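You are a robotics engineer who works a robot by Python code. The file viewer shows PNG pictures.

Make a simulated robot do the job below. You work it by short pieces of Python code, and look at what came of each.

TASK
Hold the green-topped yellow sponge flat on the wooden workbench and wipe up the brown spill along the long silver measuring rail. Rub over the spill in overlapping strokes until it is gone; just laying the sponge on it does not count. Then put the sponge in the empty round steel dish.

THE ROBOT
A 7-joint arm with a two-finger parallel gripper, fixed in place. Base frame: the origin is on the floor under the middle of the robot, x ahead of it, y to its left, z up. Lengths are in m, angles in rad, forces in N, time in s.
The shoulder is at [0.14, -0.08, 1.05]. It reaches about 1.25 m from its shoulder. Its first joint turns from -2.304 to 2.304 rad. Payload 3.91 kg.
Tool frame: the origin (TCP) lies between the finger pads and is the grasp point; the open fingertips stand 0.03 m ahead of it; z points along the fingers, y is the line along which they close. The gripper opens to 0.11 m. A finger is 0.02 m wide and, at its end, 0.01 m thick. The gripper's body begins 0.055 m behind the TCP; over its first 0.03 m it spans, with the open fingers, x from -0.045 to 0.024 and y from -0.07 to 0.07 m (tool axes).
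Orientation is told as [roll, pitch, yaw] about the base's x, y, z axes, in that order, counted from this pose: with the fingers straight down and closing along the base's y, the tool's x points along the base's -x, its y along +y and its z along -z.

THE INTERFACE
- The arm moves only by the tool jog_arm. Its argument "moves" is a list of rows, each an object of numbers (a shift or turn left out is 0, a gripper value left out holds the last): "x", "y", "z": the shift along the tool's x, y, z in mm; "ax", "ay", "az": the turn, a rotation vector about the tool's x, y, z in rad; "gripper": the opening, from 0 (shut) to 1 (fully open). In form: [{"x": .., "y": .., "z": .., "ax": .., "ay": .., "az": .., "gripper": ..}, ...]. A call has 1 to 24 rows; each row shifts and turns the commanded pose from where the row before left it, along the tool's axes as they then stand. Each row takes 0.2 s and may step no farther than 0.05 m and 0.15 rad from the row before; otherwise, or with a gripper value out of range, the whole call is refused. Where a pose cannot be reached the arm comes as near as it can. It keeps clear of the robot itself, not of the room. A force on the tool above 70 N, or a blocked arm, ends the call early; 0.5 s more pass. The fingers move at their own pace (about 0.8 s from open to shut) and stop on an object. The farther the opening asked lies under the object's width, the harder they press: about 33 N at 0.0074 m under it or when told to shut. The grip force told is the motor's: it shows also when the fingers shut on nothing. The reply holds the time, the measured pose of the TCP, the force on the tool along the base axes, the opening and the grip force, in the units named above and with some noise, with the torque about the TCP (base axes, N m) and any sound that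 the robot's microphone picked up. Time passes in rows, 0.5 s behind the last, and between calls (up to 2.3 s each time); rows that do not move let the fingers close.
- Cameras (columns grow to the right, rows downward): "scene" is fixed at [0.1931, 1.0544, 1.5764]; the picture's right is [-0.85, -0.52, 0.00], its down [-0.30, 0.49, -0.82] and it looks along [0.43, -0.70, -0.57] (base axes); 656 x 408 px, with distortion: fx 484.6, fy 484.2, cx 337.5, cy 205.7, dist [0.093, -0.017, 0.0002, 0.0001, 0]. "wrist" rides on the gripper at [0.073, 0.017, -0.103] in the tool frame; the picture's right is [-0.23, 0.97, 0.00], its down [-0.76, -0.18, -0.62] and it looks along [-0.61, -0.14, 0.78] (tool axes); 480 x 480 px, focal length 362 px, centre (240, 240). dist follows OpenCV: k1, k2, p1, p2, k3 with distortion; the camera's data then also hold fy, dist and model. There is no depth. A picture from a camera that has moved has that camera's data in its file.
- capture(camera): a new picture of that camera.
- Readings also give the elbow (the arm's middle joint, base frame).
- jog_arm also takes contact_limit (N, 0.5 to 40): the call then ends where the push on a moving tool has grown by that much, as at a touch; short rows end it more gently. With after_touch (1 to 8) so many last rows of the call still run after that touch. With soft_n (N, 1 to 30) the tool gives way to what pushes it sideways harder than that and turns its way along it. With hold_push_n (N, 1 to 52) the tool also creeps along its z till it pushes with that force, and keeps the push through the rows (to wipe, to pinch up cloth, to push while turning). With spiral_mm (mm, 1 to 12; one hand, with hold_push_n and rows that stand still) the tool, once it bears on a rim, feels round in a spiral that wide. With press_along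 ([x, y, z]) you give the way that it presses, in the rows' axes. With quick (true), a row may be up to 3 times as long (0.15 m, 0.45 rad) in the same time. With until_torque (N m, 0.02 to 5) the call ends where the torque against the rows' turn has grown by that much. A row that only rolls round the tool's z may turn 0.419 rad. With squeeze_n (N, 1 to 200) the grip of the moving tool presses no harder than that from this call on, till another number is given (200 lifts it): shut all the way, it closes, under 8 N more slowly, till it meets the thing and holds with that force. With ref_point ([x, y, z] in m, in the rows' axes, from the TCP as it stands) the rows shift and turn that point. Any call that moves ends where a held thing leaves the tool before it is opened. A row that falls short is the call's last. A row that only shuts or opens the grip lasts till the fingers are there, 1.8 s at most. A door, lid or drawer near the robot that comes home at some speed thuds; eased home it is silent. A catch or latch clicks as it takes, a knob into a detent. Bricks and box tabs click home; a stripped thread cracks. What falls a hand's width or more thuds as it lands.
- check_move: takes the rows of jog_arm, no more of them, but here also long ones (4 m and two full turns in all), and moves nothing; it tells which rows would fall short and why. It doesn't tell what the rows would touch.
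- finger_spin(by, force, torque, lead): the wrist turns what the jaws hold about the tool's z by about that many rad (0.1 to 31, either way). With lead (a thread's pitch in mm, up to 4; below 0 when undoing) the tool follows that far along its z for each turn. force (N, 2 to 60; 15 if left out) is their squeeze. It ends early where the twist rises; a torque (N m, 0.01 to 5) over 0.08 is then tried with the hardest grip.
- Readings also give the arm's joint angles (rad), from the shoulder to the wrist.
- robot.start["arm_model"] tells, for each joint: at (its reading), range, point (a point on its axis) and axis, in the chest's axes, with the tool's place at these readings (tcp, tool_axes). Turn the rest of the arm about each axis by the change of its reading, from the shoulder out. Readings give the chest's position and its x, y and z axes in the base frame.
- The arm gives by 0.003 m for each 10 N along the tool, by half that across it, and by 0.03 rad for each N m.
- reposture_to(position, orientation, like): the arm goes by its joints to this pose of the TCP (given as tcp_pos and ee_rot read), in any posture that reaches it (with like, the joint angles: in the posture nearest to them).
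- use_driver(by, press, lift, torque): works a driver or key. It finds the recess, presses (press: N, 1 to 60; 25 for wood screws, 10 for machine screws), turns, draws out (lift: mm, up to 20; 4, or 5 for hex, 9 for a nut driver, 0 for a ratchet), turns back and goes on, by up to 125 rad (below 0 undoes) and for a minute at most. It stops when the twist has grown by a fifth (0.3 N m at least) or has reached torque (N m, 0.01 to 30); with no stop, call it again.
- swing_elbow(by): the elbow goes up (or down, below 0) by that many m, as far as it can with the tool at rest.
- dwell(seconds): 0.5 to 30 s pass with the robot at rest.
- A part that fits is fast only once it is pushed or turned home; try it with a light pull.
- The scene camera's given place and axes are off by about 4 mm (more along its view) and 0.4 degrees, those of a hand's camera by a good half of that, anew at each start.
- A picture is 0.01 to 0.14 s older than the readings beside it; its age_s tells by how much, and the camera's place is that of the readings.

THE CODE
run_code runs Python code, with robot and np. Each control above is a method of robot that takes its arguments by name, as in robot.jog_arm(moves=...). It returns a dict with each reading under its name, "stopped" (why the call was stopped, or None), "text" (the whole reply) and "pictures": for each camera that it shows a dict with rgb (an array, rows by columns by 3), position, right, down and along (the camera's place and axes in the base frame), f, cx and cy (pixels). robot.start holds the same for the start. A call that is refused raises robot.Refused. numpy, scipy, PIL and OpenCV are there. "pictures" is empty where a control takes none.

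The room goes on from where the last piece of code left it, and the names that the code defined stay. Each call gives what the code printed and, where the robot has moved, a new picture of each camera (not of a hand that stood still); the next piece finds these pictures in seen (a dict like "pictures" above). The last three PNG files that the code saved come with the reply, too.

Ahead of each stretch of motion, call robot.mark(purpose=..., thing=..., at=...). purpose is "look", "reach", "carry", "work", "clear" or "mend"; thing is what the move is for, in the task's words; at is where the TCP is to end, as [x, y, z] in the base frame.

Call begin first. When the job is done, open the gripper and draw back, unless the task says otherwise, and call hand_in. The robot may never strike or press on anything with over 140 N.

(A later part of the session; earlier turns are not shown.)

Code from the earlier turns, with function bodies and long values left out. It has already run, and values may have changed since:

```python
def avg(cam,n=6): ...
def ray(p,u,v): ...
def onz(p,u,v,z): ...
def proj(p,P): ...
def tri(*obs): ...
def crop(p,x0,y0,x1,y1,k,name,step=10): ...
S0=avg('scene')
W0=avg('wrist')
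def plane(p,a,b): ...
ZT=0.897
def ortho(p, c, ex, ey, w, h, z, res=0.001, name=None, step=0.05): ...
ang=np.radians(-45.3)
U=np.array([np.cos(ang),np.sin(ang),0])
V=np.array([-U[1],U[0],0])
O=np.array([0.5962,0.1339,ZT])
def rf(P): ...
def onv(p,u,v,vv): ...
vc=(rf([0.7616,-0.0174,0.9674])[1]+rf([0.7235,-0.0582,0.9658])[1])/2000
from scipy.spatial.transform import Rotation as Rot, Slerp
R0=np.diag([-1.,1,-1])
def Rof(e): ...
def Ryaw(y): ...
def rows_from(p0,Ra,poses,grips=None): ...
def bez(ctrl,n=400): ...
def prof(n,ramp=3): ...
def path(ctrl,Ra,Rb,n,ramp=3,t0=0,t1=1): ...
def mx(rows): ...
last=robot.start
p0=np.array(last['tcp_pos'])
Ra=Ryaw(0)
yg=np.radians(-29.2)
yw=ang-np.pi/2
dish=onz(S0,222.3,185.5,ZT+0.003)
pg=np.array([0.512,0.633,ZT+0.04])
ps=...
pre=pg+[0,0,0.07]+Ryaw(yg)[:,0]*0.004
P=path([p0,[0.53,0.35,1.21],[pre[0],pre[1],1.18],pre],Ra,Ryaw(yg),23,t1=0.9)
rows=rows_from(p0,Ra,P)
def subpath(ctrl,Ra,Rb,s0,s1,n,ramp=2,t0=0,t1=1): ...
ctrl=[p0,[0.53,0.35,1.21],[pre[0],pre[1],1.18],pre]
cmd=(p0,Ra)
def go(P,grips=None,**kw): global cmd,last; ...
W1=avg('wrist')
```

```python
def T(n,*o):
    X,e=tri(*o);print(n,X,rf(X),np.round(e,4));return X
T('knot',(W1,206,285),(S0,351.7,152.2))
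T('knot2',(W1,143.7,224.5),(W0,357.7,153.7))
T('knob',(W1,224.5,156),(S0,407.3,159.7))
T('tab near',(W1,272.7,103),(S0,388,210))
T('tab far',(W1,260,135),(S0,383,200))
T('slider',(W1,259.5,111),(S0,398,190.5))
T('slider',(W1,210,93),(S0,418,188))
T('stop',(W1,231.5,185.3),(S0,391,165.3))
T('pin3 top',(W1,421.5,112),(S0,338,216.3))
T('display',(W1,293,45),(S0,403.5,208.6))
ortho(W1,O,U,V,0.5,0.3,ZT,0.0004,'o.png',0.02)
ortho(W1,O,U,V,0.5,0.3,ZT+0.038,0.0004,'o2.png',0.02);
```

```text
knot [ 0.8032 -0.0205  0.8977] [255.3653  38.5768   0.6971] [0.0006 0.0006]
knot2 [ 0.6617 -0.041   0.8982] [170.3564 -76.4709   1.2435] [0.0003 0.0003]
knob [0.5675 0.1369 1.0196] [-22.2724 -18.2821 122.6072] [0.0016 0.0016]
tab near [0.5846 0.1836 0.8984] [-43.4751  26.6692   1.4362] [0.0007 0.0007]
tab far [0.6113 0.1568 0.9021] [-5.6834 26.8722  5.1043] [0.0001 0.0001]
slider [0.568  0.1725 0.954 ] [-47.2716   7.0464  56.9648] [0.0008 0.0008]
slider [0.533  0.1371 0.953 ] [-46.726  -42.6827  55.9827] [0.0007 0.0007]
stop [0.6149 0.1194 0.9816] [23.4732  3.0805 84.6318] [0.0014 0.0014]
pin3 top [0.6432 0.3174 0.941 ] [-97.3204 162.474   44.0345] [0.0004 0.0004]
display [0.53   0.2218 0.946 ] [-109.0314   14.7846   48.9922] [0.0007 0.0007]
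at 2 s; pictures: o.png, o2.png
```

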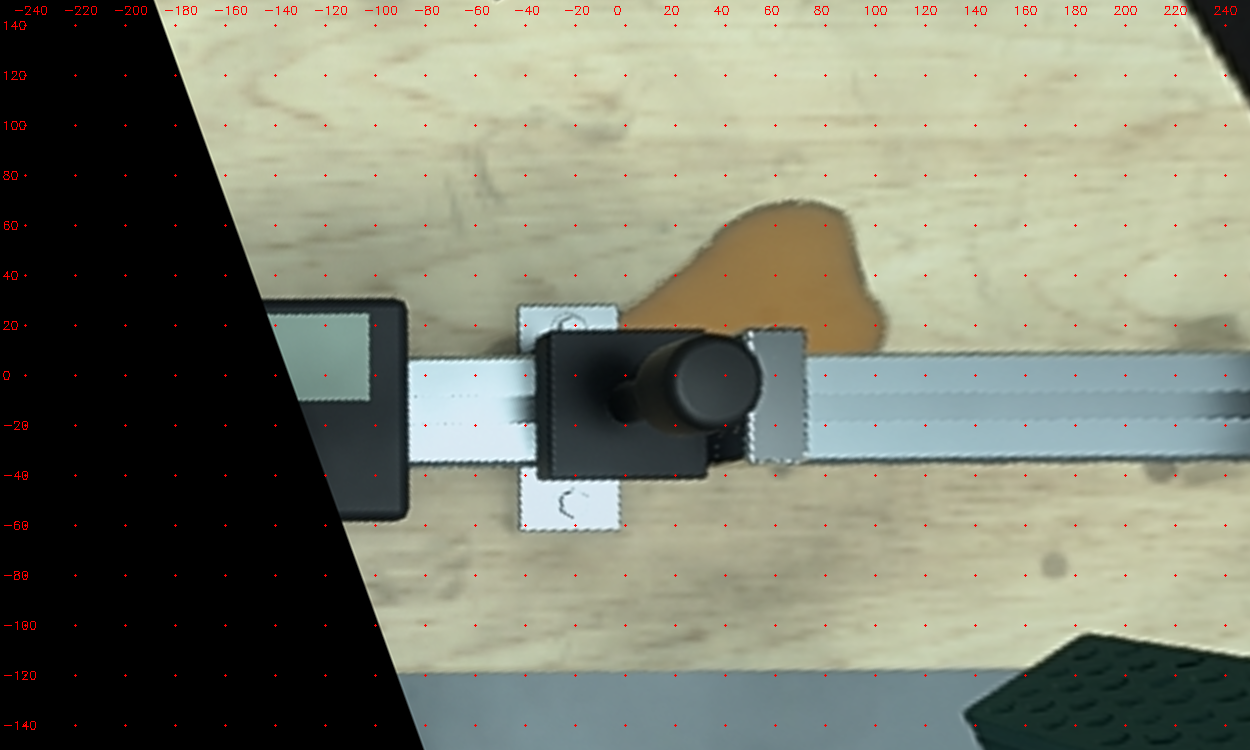

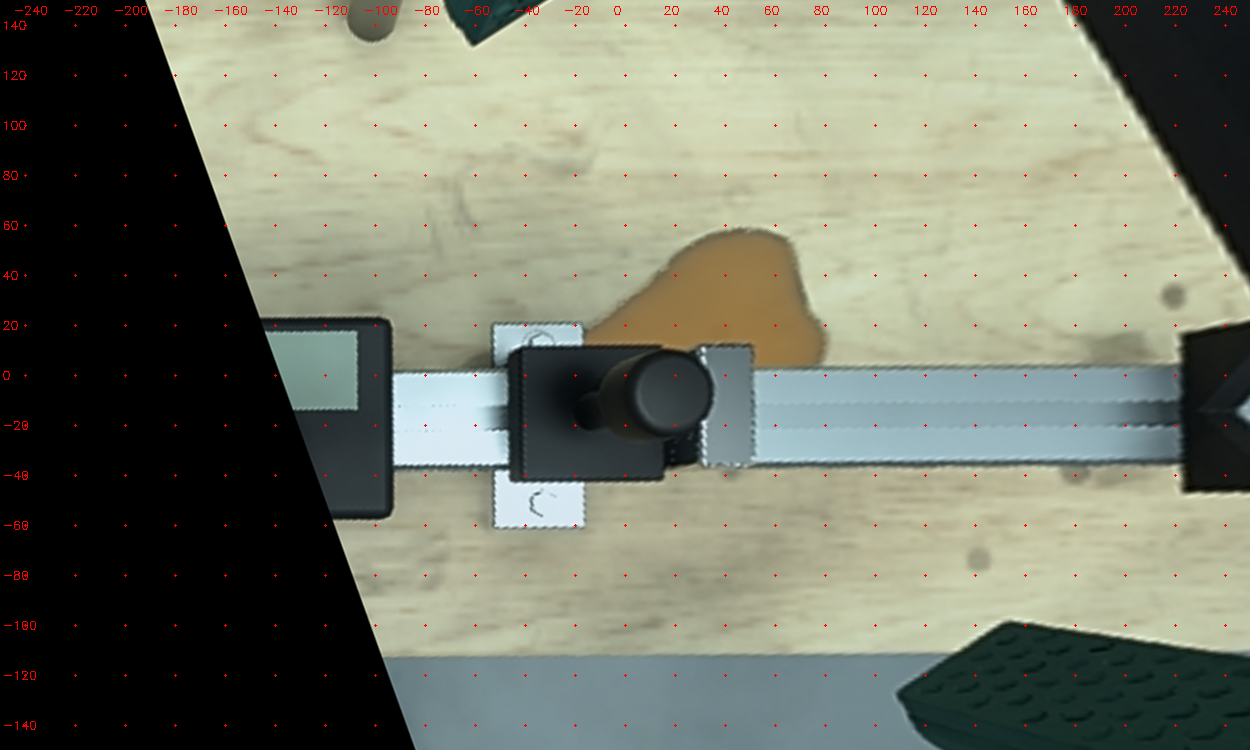

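```python
go(subpath(ctrl,Ra,Ryaw(yg),0.375,1,14,t1=0.9))
W2=avg('wrist');S2=avg('scene');crop(W2,80,0,400,300,4,'w1.png')
Rg=Ryaw(yg)
ortho(W2,pg,Rg[:,1],Rg[:,0],0.16,0.16,ZT+0.031,0.0002,'o.png',0.01);
```

```text
max step (np.float64(44.74466569262818), np.float64(0.029009343213931345))
clock: 5.7
tcp_pos: [0.5085, 0.6349, 1.0087]
ee_rot: [-0.004, 0.0, -0.505]
force: [-0.4, 0.5, 0.5]
moment: [-0.03, -0.04, -0.01]
opening: 0.11
grip_force: 0.1
joint angles: [-0.745, 0.717, 0.538, 1.499, -0.4, 1.04, 1.885]
elbow: [0.4086, 0.1954, 1.4316]
joints allow a turn about the tool's z of: [2.094, -5.411]
chest position: [0.1399, -0.0, 1.0493]
chest axes: [[1.0, 0.0, 0.0], [0.0, 1.0, 0.0], [0.0, 0.0, 1.0]]
cmd [0.5085 0.635  1.007 ] rail frame [-417.7983  290.0636  111.7   ]
at 6 s; pictures: scene, wrist, w1.png, o.png
```

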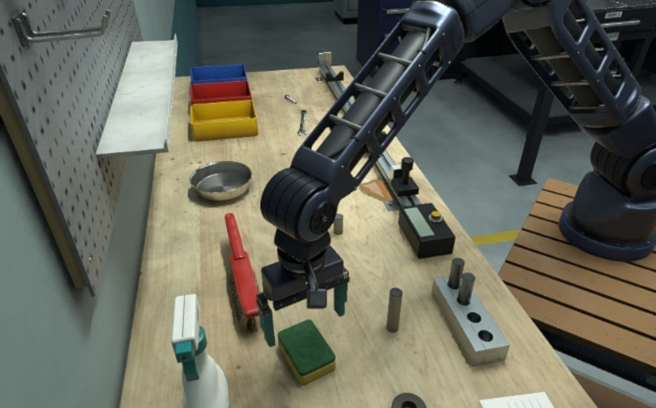

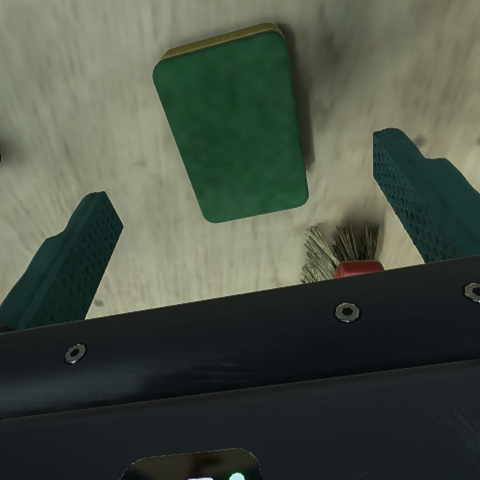

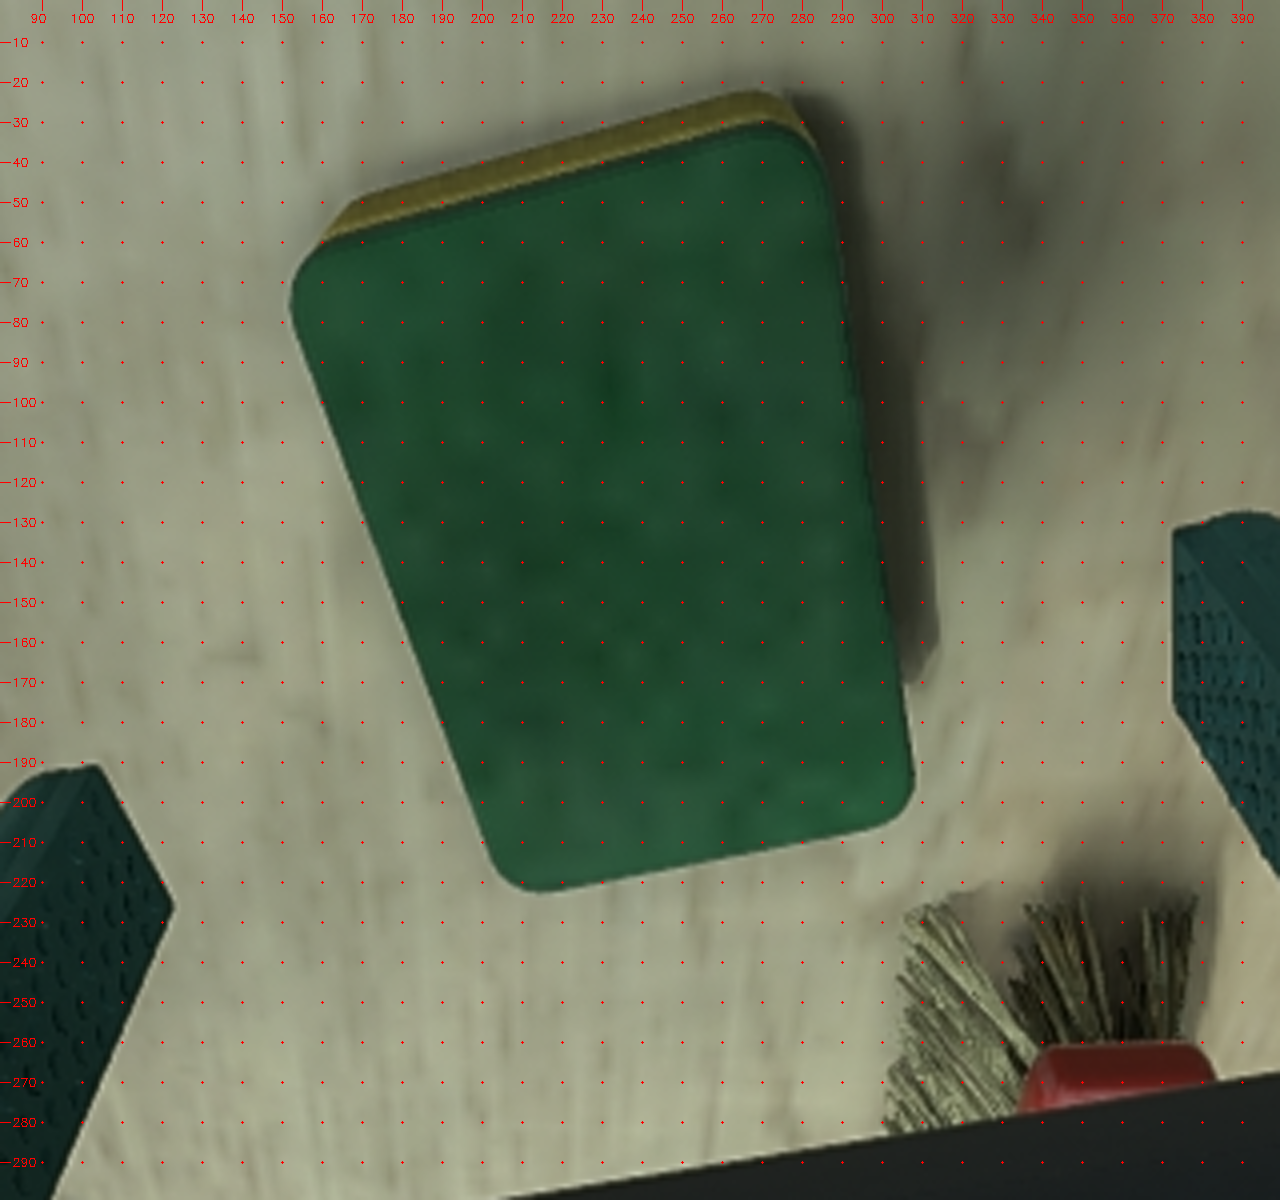

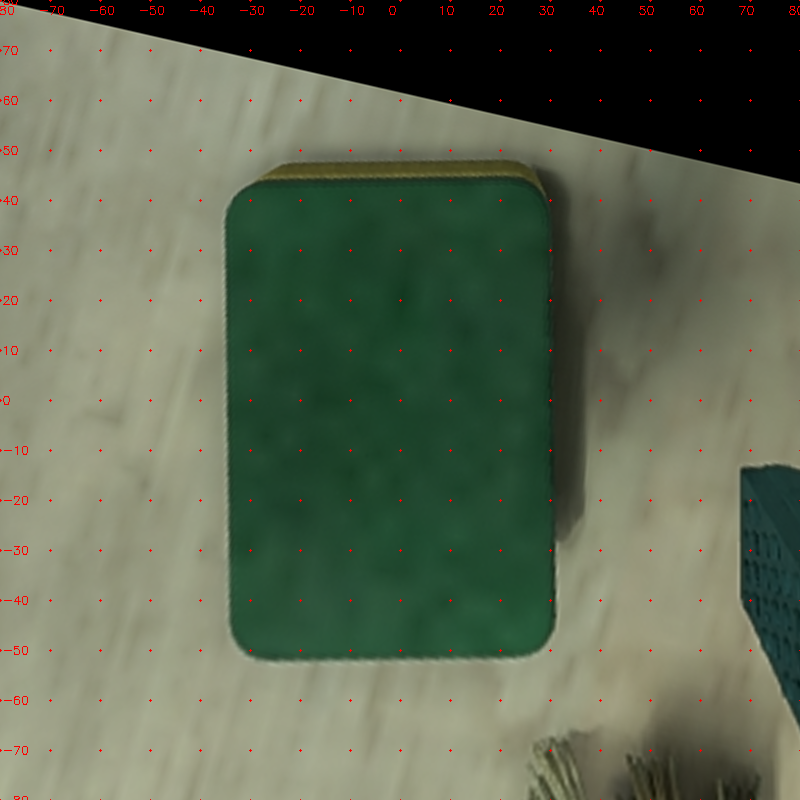

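```python
Rm=Rof(last['ee_rot']);pm=np.array(last['tcp_pos'])
print(proj(W2,[pm+Rm@np.array(q)/1000 for q in [(10,-55,30),(-10,-55,30),(10,55,30),(-10,55,30)]]))
ZT=0.898
g=pg+Rg[:,1]*(-0.002);g[2]=ZT+0.0375
Rg2=Ryaw(np.radians(-28.8))
P=path([cmd[0],[g[0],g[1],0.98],g],cmd[1],Rg2,6,ramp=2,t1=0.6)
gr=[0.95,0.9,0.85,0.82,0.82,0.82]
P+= [P[-1]]*2;gr+=[0.82,0]
go(P,gr,squeeze_n=28)
W3=avg('wrist',3);S3=avg('scene',3);crop(S3,240,270,370,400,8,'s1.png')
```

```text
[[103.901  181.729 ]
 [124.1464 219.8836]
 [374.8333 122.4835]
 [374.8637 169.4836]]
max step (np.float64(17.074162913633142), np.float64(0.002770363892054657))
clock: 9.7
tcp_pos: [0.5108, 0.6313, 0.9362]
ee_rot: [-0.004, 0.0, -0.505]
force: [-0.6, 0.2, 2.5]
mean force: [-0.07, -0.04, 0.33]
moment: [-0.01, 0.03, 0.01]
opening: 0.0261
grip_force: 17.0
joint angles: [-0.754, 0.784, 0.51, 1.541, -0.442, 0.937, 1.909]
elbow: [0.422, 0.2179, 1.4052]
joints allow a turn about the tool's z of: [2.094, -5.411]
chest position: [0.1399, -0.0, 1.0493]
chest axes: [[1.0, 0.0, 0.0], [0.0, 1.0, 0.0], [0.0, 0.0, 1.0]]
cmd [0.511  0.6313 0.9355] rail frame [-413.6216  289.1663   39.2   ]
at 10 s; pictures: scene, wrist, s1.png
```

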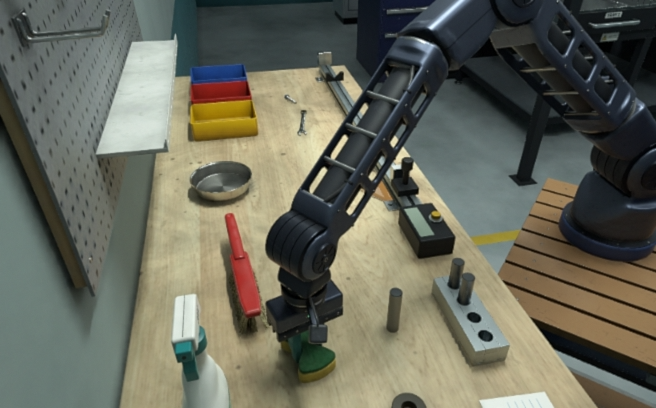

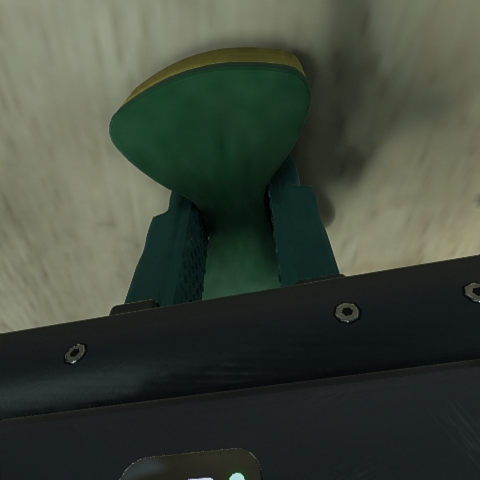

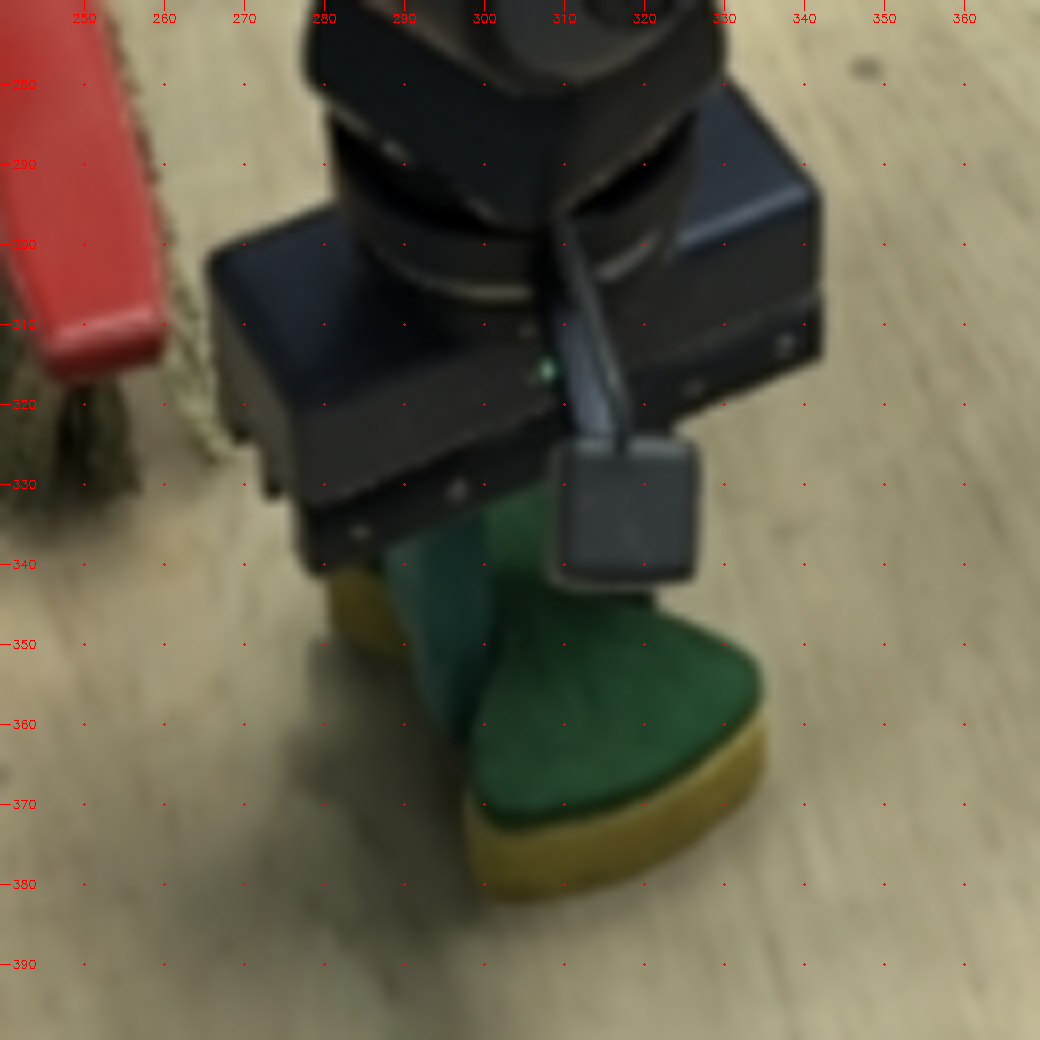

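```python
r=robot.capture(camera='wrist');print(r['text'])
ortho(W3,g,Rg2[:,1],Rg2[:,0],0.16,0.16,ZT+0.030,0.0002,'o.png',0.01);
ortho(S3,g,Rg2[:,1],Rg2[:,0],0.16,0.16,ZT,0.0002,'o2.png',0.01);
ortho(S0,g,Rg2[:,1],Rg2[:,0],0.16,0.16,ZT,0.0002,'o3.png',0.01);
```

```text
taken
at 10 s; pictures: o.png, o2.png, o3.png
```

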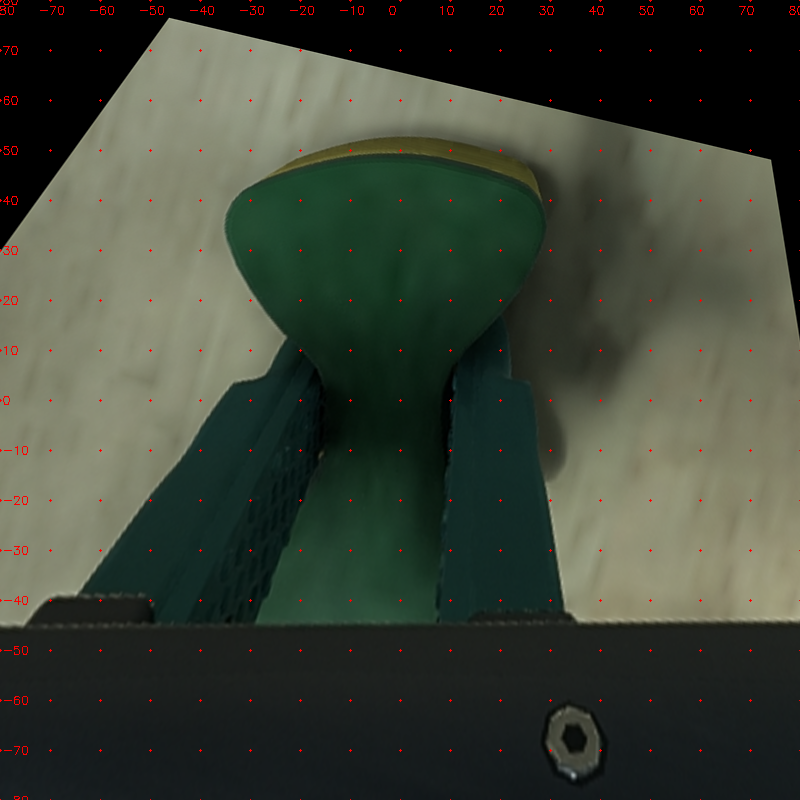

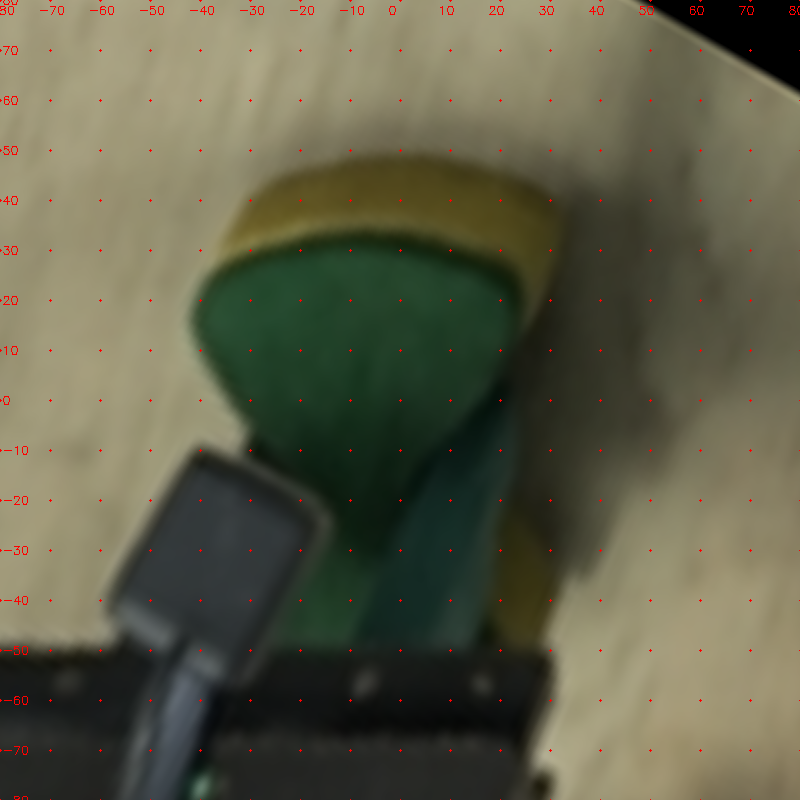

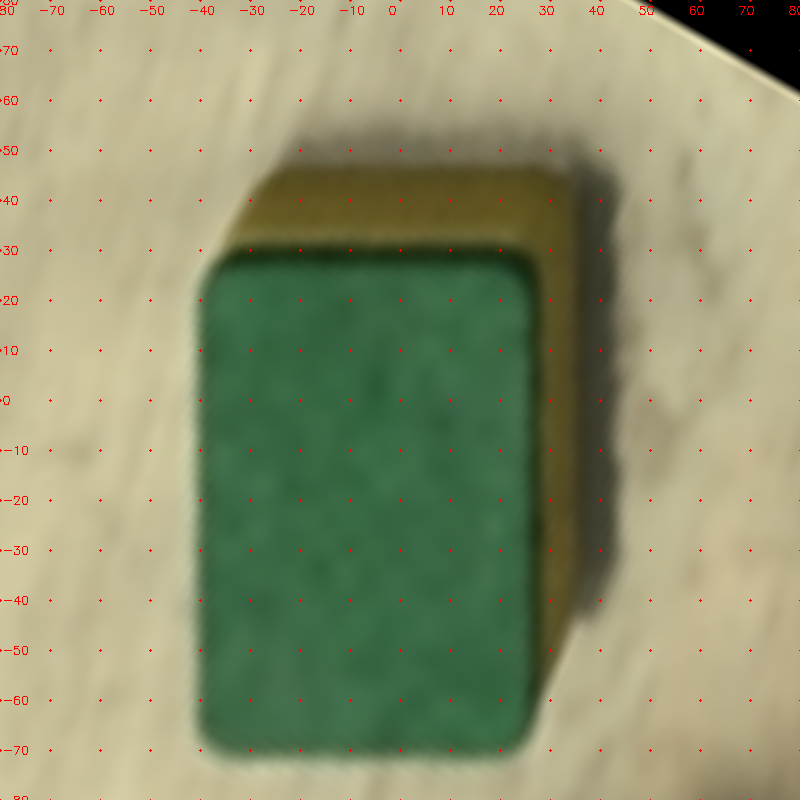

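```python
ang=np.radians(-45.0);U=np.array([np.cos(ang),np.sin(ang),0]);V=np.array([-U[1],U[0],0]);O=np.array([0.5962,0.1339,ZT])
def W(u,v,h): return O+U*u/1000+V*v/1000+np.array([0,0,h/1000])
Rw=Ryaw(ang-np.pi/2)
e=W(140,72,52)
robot.mark(purpose='carry',thing='green-topped yellow sponge',at=W(140,72,38).tolist())
P=path([cmd[0],cmd[0]+[0,0,0.15],cmd[0]+[0.02,-0.05,0.15],e+[-0.02,0.06,0.13],e+[0,0,0.12],e],cmd[1],Rw,23,ramp=3,t0=0.07,t1=0.87)
rows=rows_from(*cmd,P);print(mx(rows));print(np.array([rf(q) for q,_ in P]).round(0))
c=robot.check_move(moves=rows)['text'];print(c)
if 'every row' in c and mx(rows)[1]<0.15:
    go(P)
    W4=avg('wrist',3);S4=avg('scene',4);crop(S4,300,90,430,220,8,'s1.png')
    ortho(W4,O+U*0.1,U,V,0.3,0.3,ZT,0.0003,'o.png',0.02);
```

```text
(np.float64(36.27865571618757), np.float64(0.11469923673378606))
[[-412.  291.   45.]
 [-411.  291.   64.]
 [-405.  289.   95.]
 [-388.  282.  125.]
 [-360.  271.  145.]
 [-328.  258.  157.]
 [-295.  245.  165.]
 [-261.  232.  169.]
 [-228.  219.  172.]
 [-194.  206.  174.]
 [-160.  193.  175.]
 [-126.  179.  174.]
 [ -93.  166.  173.]
 [ -59.  153.  171.]
 [ -25.  139.  168.]
 [   8.  126.  163.]
 [  41.  113.  157.]
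 [  74.  100.  147.]
 [ 104.   87.  132.]
 [ 128.   77.  108.]
 [ 138.   73.   79.]
 [ 140.   72.   59.]
 [ 140.   72.   52.]]
every row is in reach
max step (np.float64(36.27865571618757), np.float64(0.11469923673378606))
clock: 14.9
tcp_pos: [0.7474, 0.0865, 0.9494]
ee_rot: [0.003, 0.002, -2.355]
force: [0.0, 0.1, 0.1]
moment: [0.0, 0.01, 0.01]
opening: 0.022
grip_force: 23.1
joint angles: [-0.213, 0.461, 0.068, 2.0, -0.051, 0.679, 2.669]
elbow: [0.4113, -0.0211, 1.5153]
joints allow a turn about the tool's z of: [1.396, -6.283]
chest position: [0.14, -0.0, 1.0493]
chest axes: [[1.0, 0.0, -0.0001], [0.0, 1.0, 0.0], [0.0001, 0.0, 1.0]]
cmd [0.7461 0.0858 0.95  ] rail frame [140.4314  73.3977  51.4   ]
at 15 s; pictures: scene, wrist, s1.png, o.png
```

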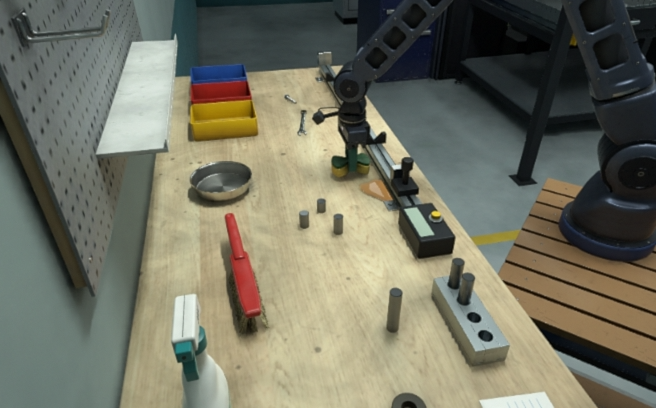

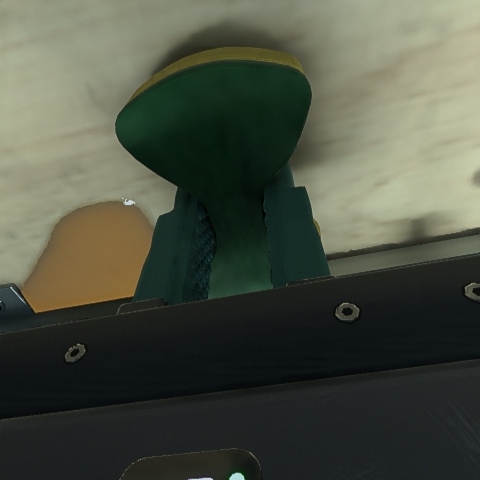

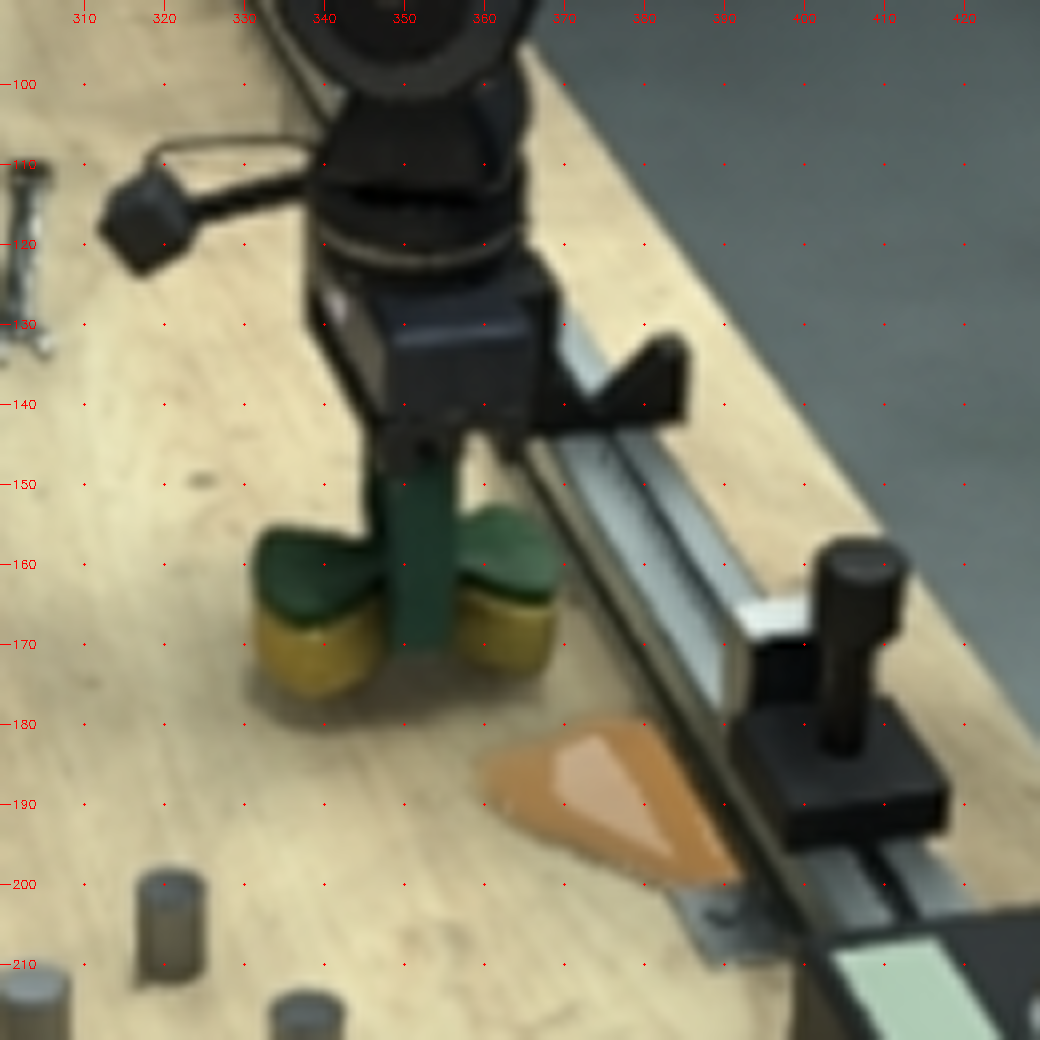

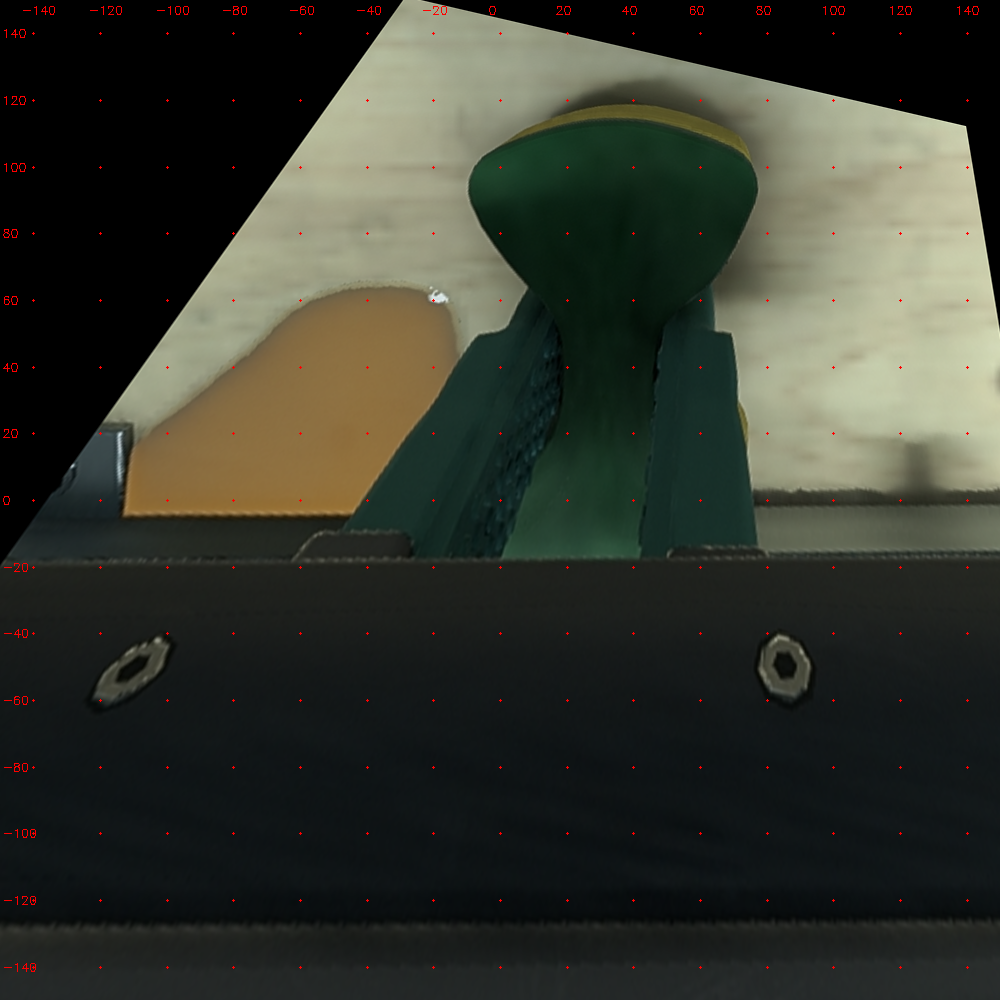

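```python
robot.mark(purpose='work',thing='brown spill along the measuring rail',at=W(135,68,36).tolist())
P=[(W(137,69,44),Rw),(W(135,68,40),Rw),(W(135,68,38),Rw),(W(135,68,36),Rw),(W(135,68,34.5),Rw),(W(135,68,33),Rw)]
go(P,contact_limit=5)
S5=avg('scene',4);crop(S5,300,90,430,220,8,'s1.png')
```

```text
max step (np.float64(9.055385138137442), np.float64(9.47634626983522e-17))
clock: 17.3
tcp_pos: [0.7409, 0.0877, 0.9347]
ee_rot: [0.003, 0.002, -2.355]
force: [1.5, -0.1, 2.1]
moment: [-0.04, 0.0, -0.01]
opening: 0.0221
grip_force: 24.2
joint angles: [-0.22, 0.475, 0.063, 2.019, -0.051, 0.646, 2.672]
elbow: [0.4191, -0.0165, 1.5103]
joints allow a turn about the tool's z of: [1.396, -6.283]
chest position: [0.1399, -0.0, 1.0493]
chest axes: [[1.0, 0.0, 0.0], [0.0, 1.0, 0.0], [0.0, 0.0, 1.0]]
stopped in row 6: the force on the tool changed by as much as was asked; the commanded pose now lies on the row's line, as far along as the tool got
cmd [0.7397 0.0865 0.931 ] rail frame [134.9867  69.65    36.7   ]
at 17 s; pictures: scene, wrist, s1.png
```

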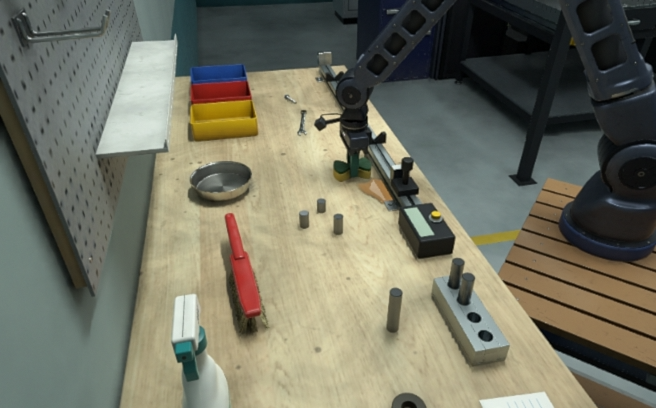

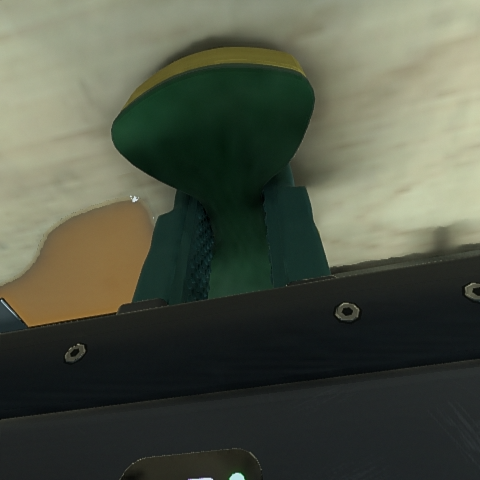

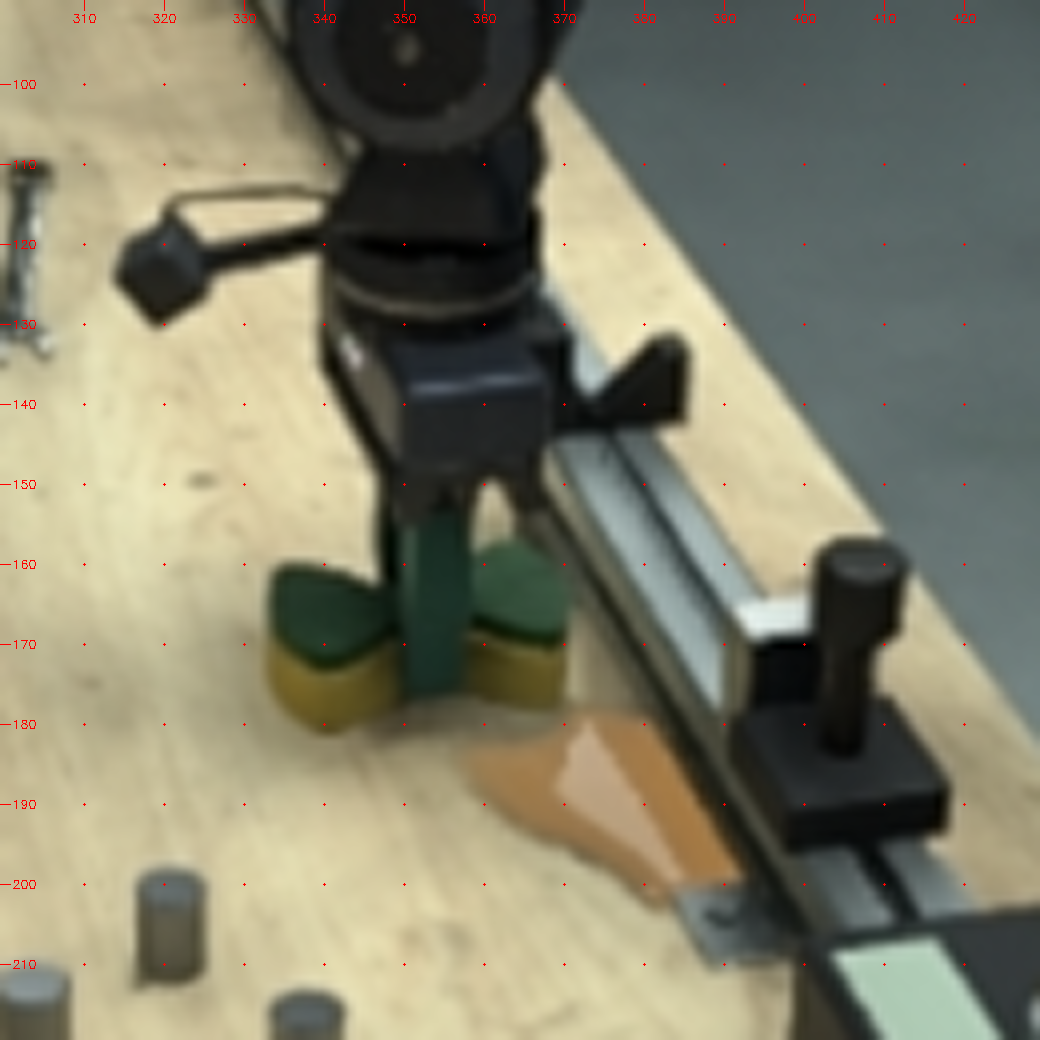

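```python
for uv in [(370.3,164),(368,159.5),(370,168),(334.3,165),(335,161)]: print(uv,rf(onz(S5,*uv,ZT+0.03)))
for uv in [(369.5,177.5),(381,177)]: print(uv,rf(onz(S5,*uv,ZT)))
cur=np.array([135.,68.])
def seg(pts,step=12):
    out=[];a=cur.copy()
    for b in pts:
        b=np.array(b,float);L=np.linalg.norm(b-a);n=max(1,int(np.ceil(L/step)))
        fr=prof(n+1,1.6) if n>2 else np.arange(1,n+1)/n
        out+=[a+(b-a)*f for f in fr];a=b
    return out
def wipe(pts,step=12,**kw):
    global cur,last
    q=seg(pts,step);d=np.diff(np.vstack([cur]+q),axis=0)
    rows=[dict(x=float(dv),y=float(du)) for du,dv in d];print(len(rows),'rows')
    last=robot.jog_arm(moves=rows,**kw);cur=q[-1]
    print(last['text']);print('cur',cur,'meas',rf(last['tcp_pos']))
print(Rw[:,0],V,Rw[:,1],U)
robot.mark(purpose='work',thing='brown spill along the measuring rail',at=W(32,66,35).tolist())
wipe([(32,66)],step=10,hold_push_n=6)
def look():
    global Sx,Wx
    Sx=avg('scene',4);Wx=avg('wrist',3);crop(Sx,315,115,435,235,8,'s1.png')
    ortho(Wx,O+U*0.06,U,V,0.32,0.28,ZT+0.001,0.0003,'o.png',0.02)
look()
```

```text
(370.3, 164) [127.5121  20.4651  30.    ]
(368, 159.5) [151.9602  19.5843  30.    ]
(370, 168) [107.8275  27.1781  30.    ]
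(334.3, 165) [144.8275 114.3514  30.    ]
(335, 161) [164.9632 107.6924  30.    ]
(369.5, 177.5) [109.1586  26.9351   0.    ]
(381, 177) [104.3885  -3.4378   0.    ]
[0.7071 0.7071 0.    ] [0.7071 0.7071 0.    ] [ 0.7071 -0.7071  0.    ] [ 0.7071 -0.7071  0.    ]
12 rows
clock: 20.2
tcp_pos: [0.6669, 0.1571, 0.9347]
ee_rot: [0.007, 0.002, -2.356]
force: [3.1, -3.5, 6.0]
moment: [-0.12, -0.1, 0.0]
opening: 0.0221
grip_force: 24.0
joint angles: [-0.38, 0.417, 0.054, 2.128, -0.051, 0.593, 2.827]
elbow: [0.3768, 0.018, 1.527]
joints allow a turn about the tool's z of: [1.222, -6.283]
chest position: [0.1399, -0.0001, 1.0493]
chest axes: [[1.0, 0.0, 0.0], [0.0, 1.0, 0.0001], [0.0, -0.0001, 1.0]]
cur [32. 66.] meas [33.5876 66.3973 36.7   ]
at 20 s; pictures: scene, wrist, s1.png, o.png
```

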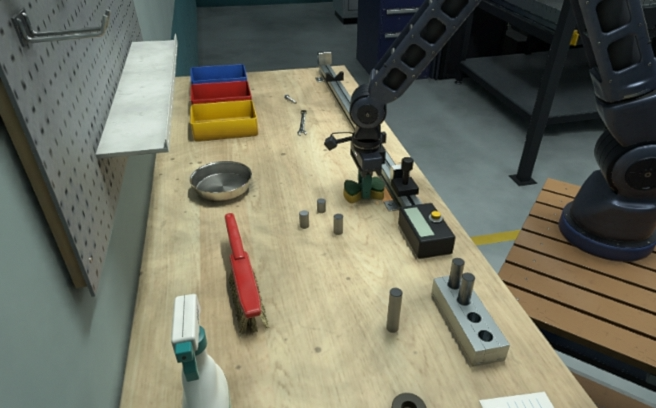

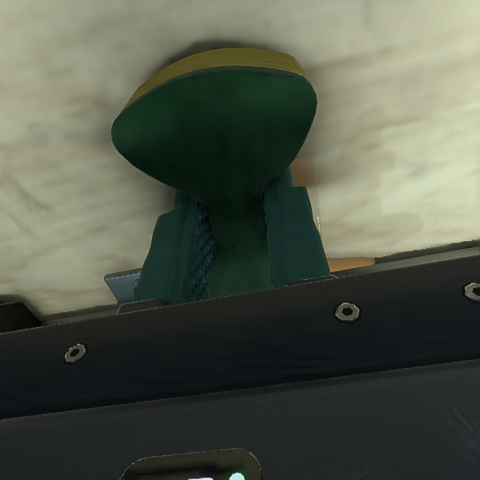

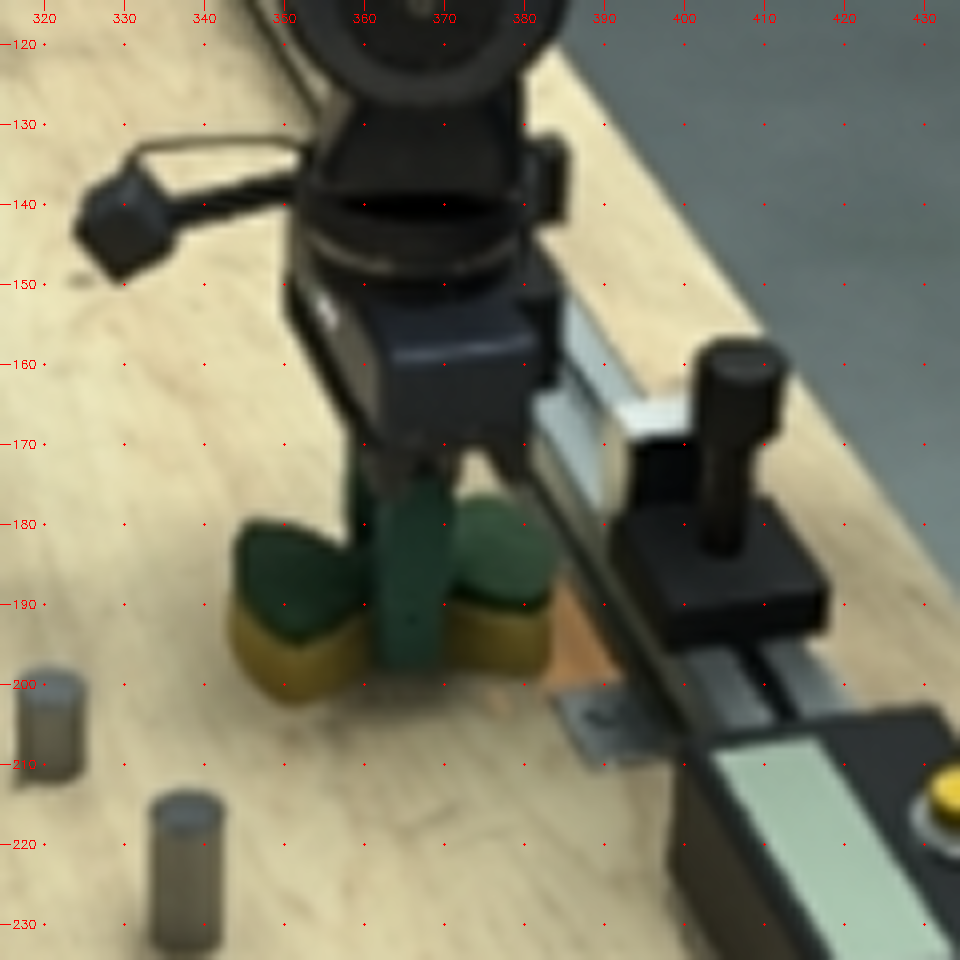

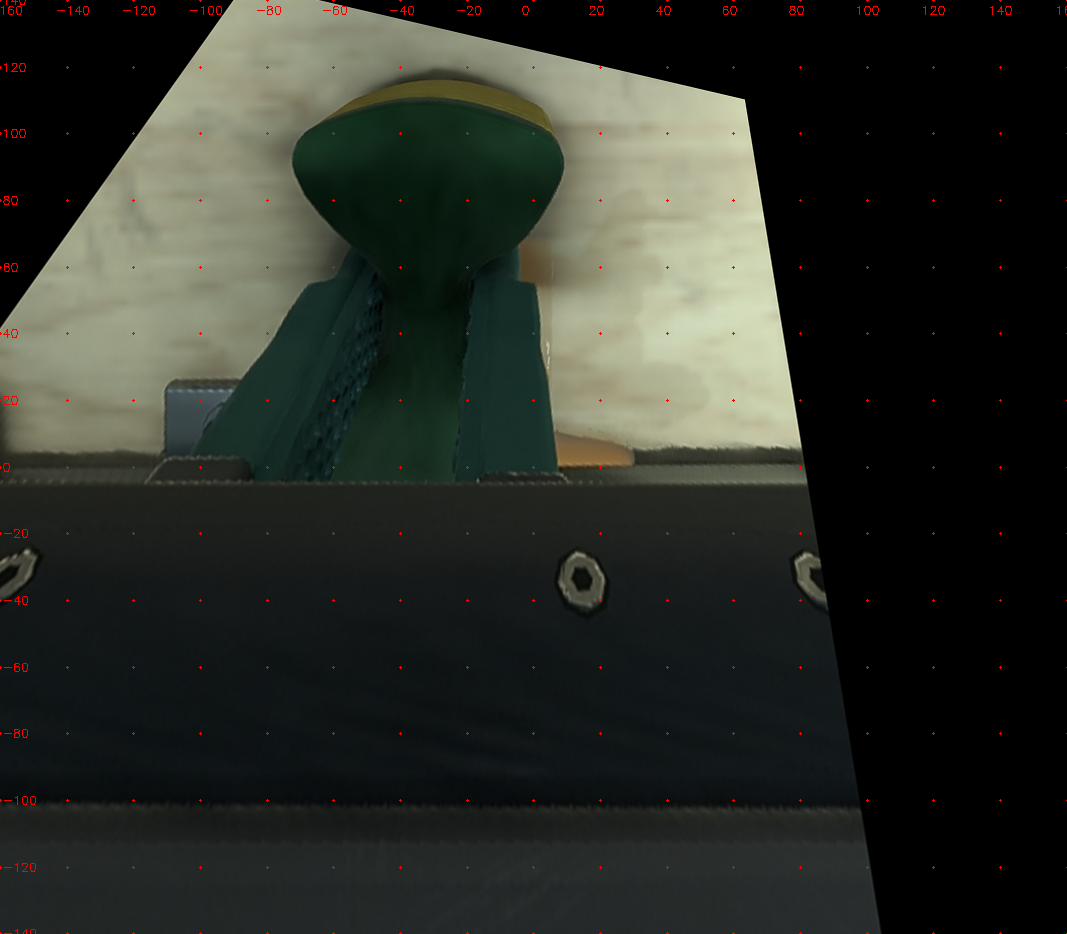

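```python
robot.mark(purpose='work',thing='brown spill along the measuring rail',at=W(125,52,36).tolist())
wipe([(33,54),(125,52)],step=9,hold_push_n=6)
F=np.array(last['force']);print('Fu,Fv',F@U,F@V)
look()
```

```text
14 rows
clock: 23.5
tcp_pos: [0.7212, 0.0837, 0.9329]
ee_rot: [-0.002, 0.003, -2.355]
force: [-2.2, 4.2, 6.7]
moment: [0.15, 0.06, -0.03]
opening: 0.0221
grip_force: 24.1
joint angles: [-0.243, 0.45, 0.037, 2.066, -0.023, 0.623, 2.649]
elbow: [0.4085, -0.0135, 1.5185]
joints allow a turn about the tool's z of: [1.396, -6.283]
chest position: [0.1398, -0.0, 1.0493]
chest axes: [[1.0, 0.0, 0.0001], [0.0, 1.0, 0.0], [-0.0001, 0.0, 1.0]]
cur [125.  52.] meas [123.8851  52.8916  34.9   ]
Fu,Fv -4.525483399593904 1.4142135623730954
at 25 s; pictures: scene, wrist, s1.png, o.png
```

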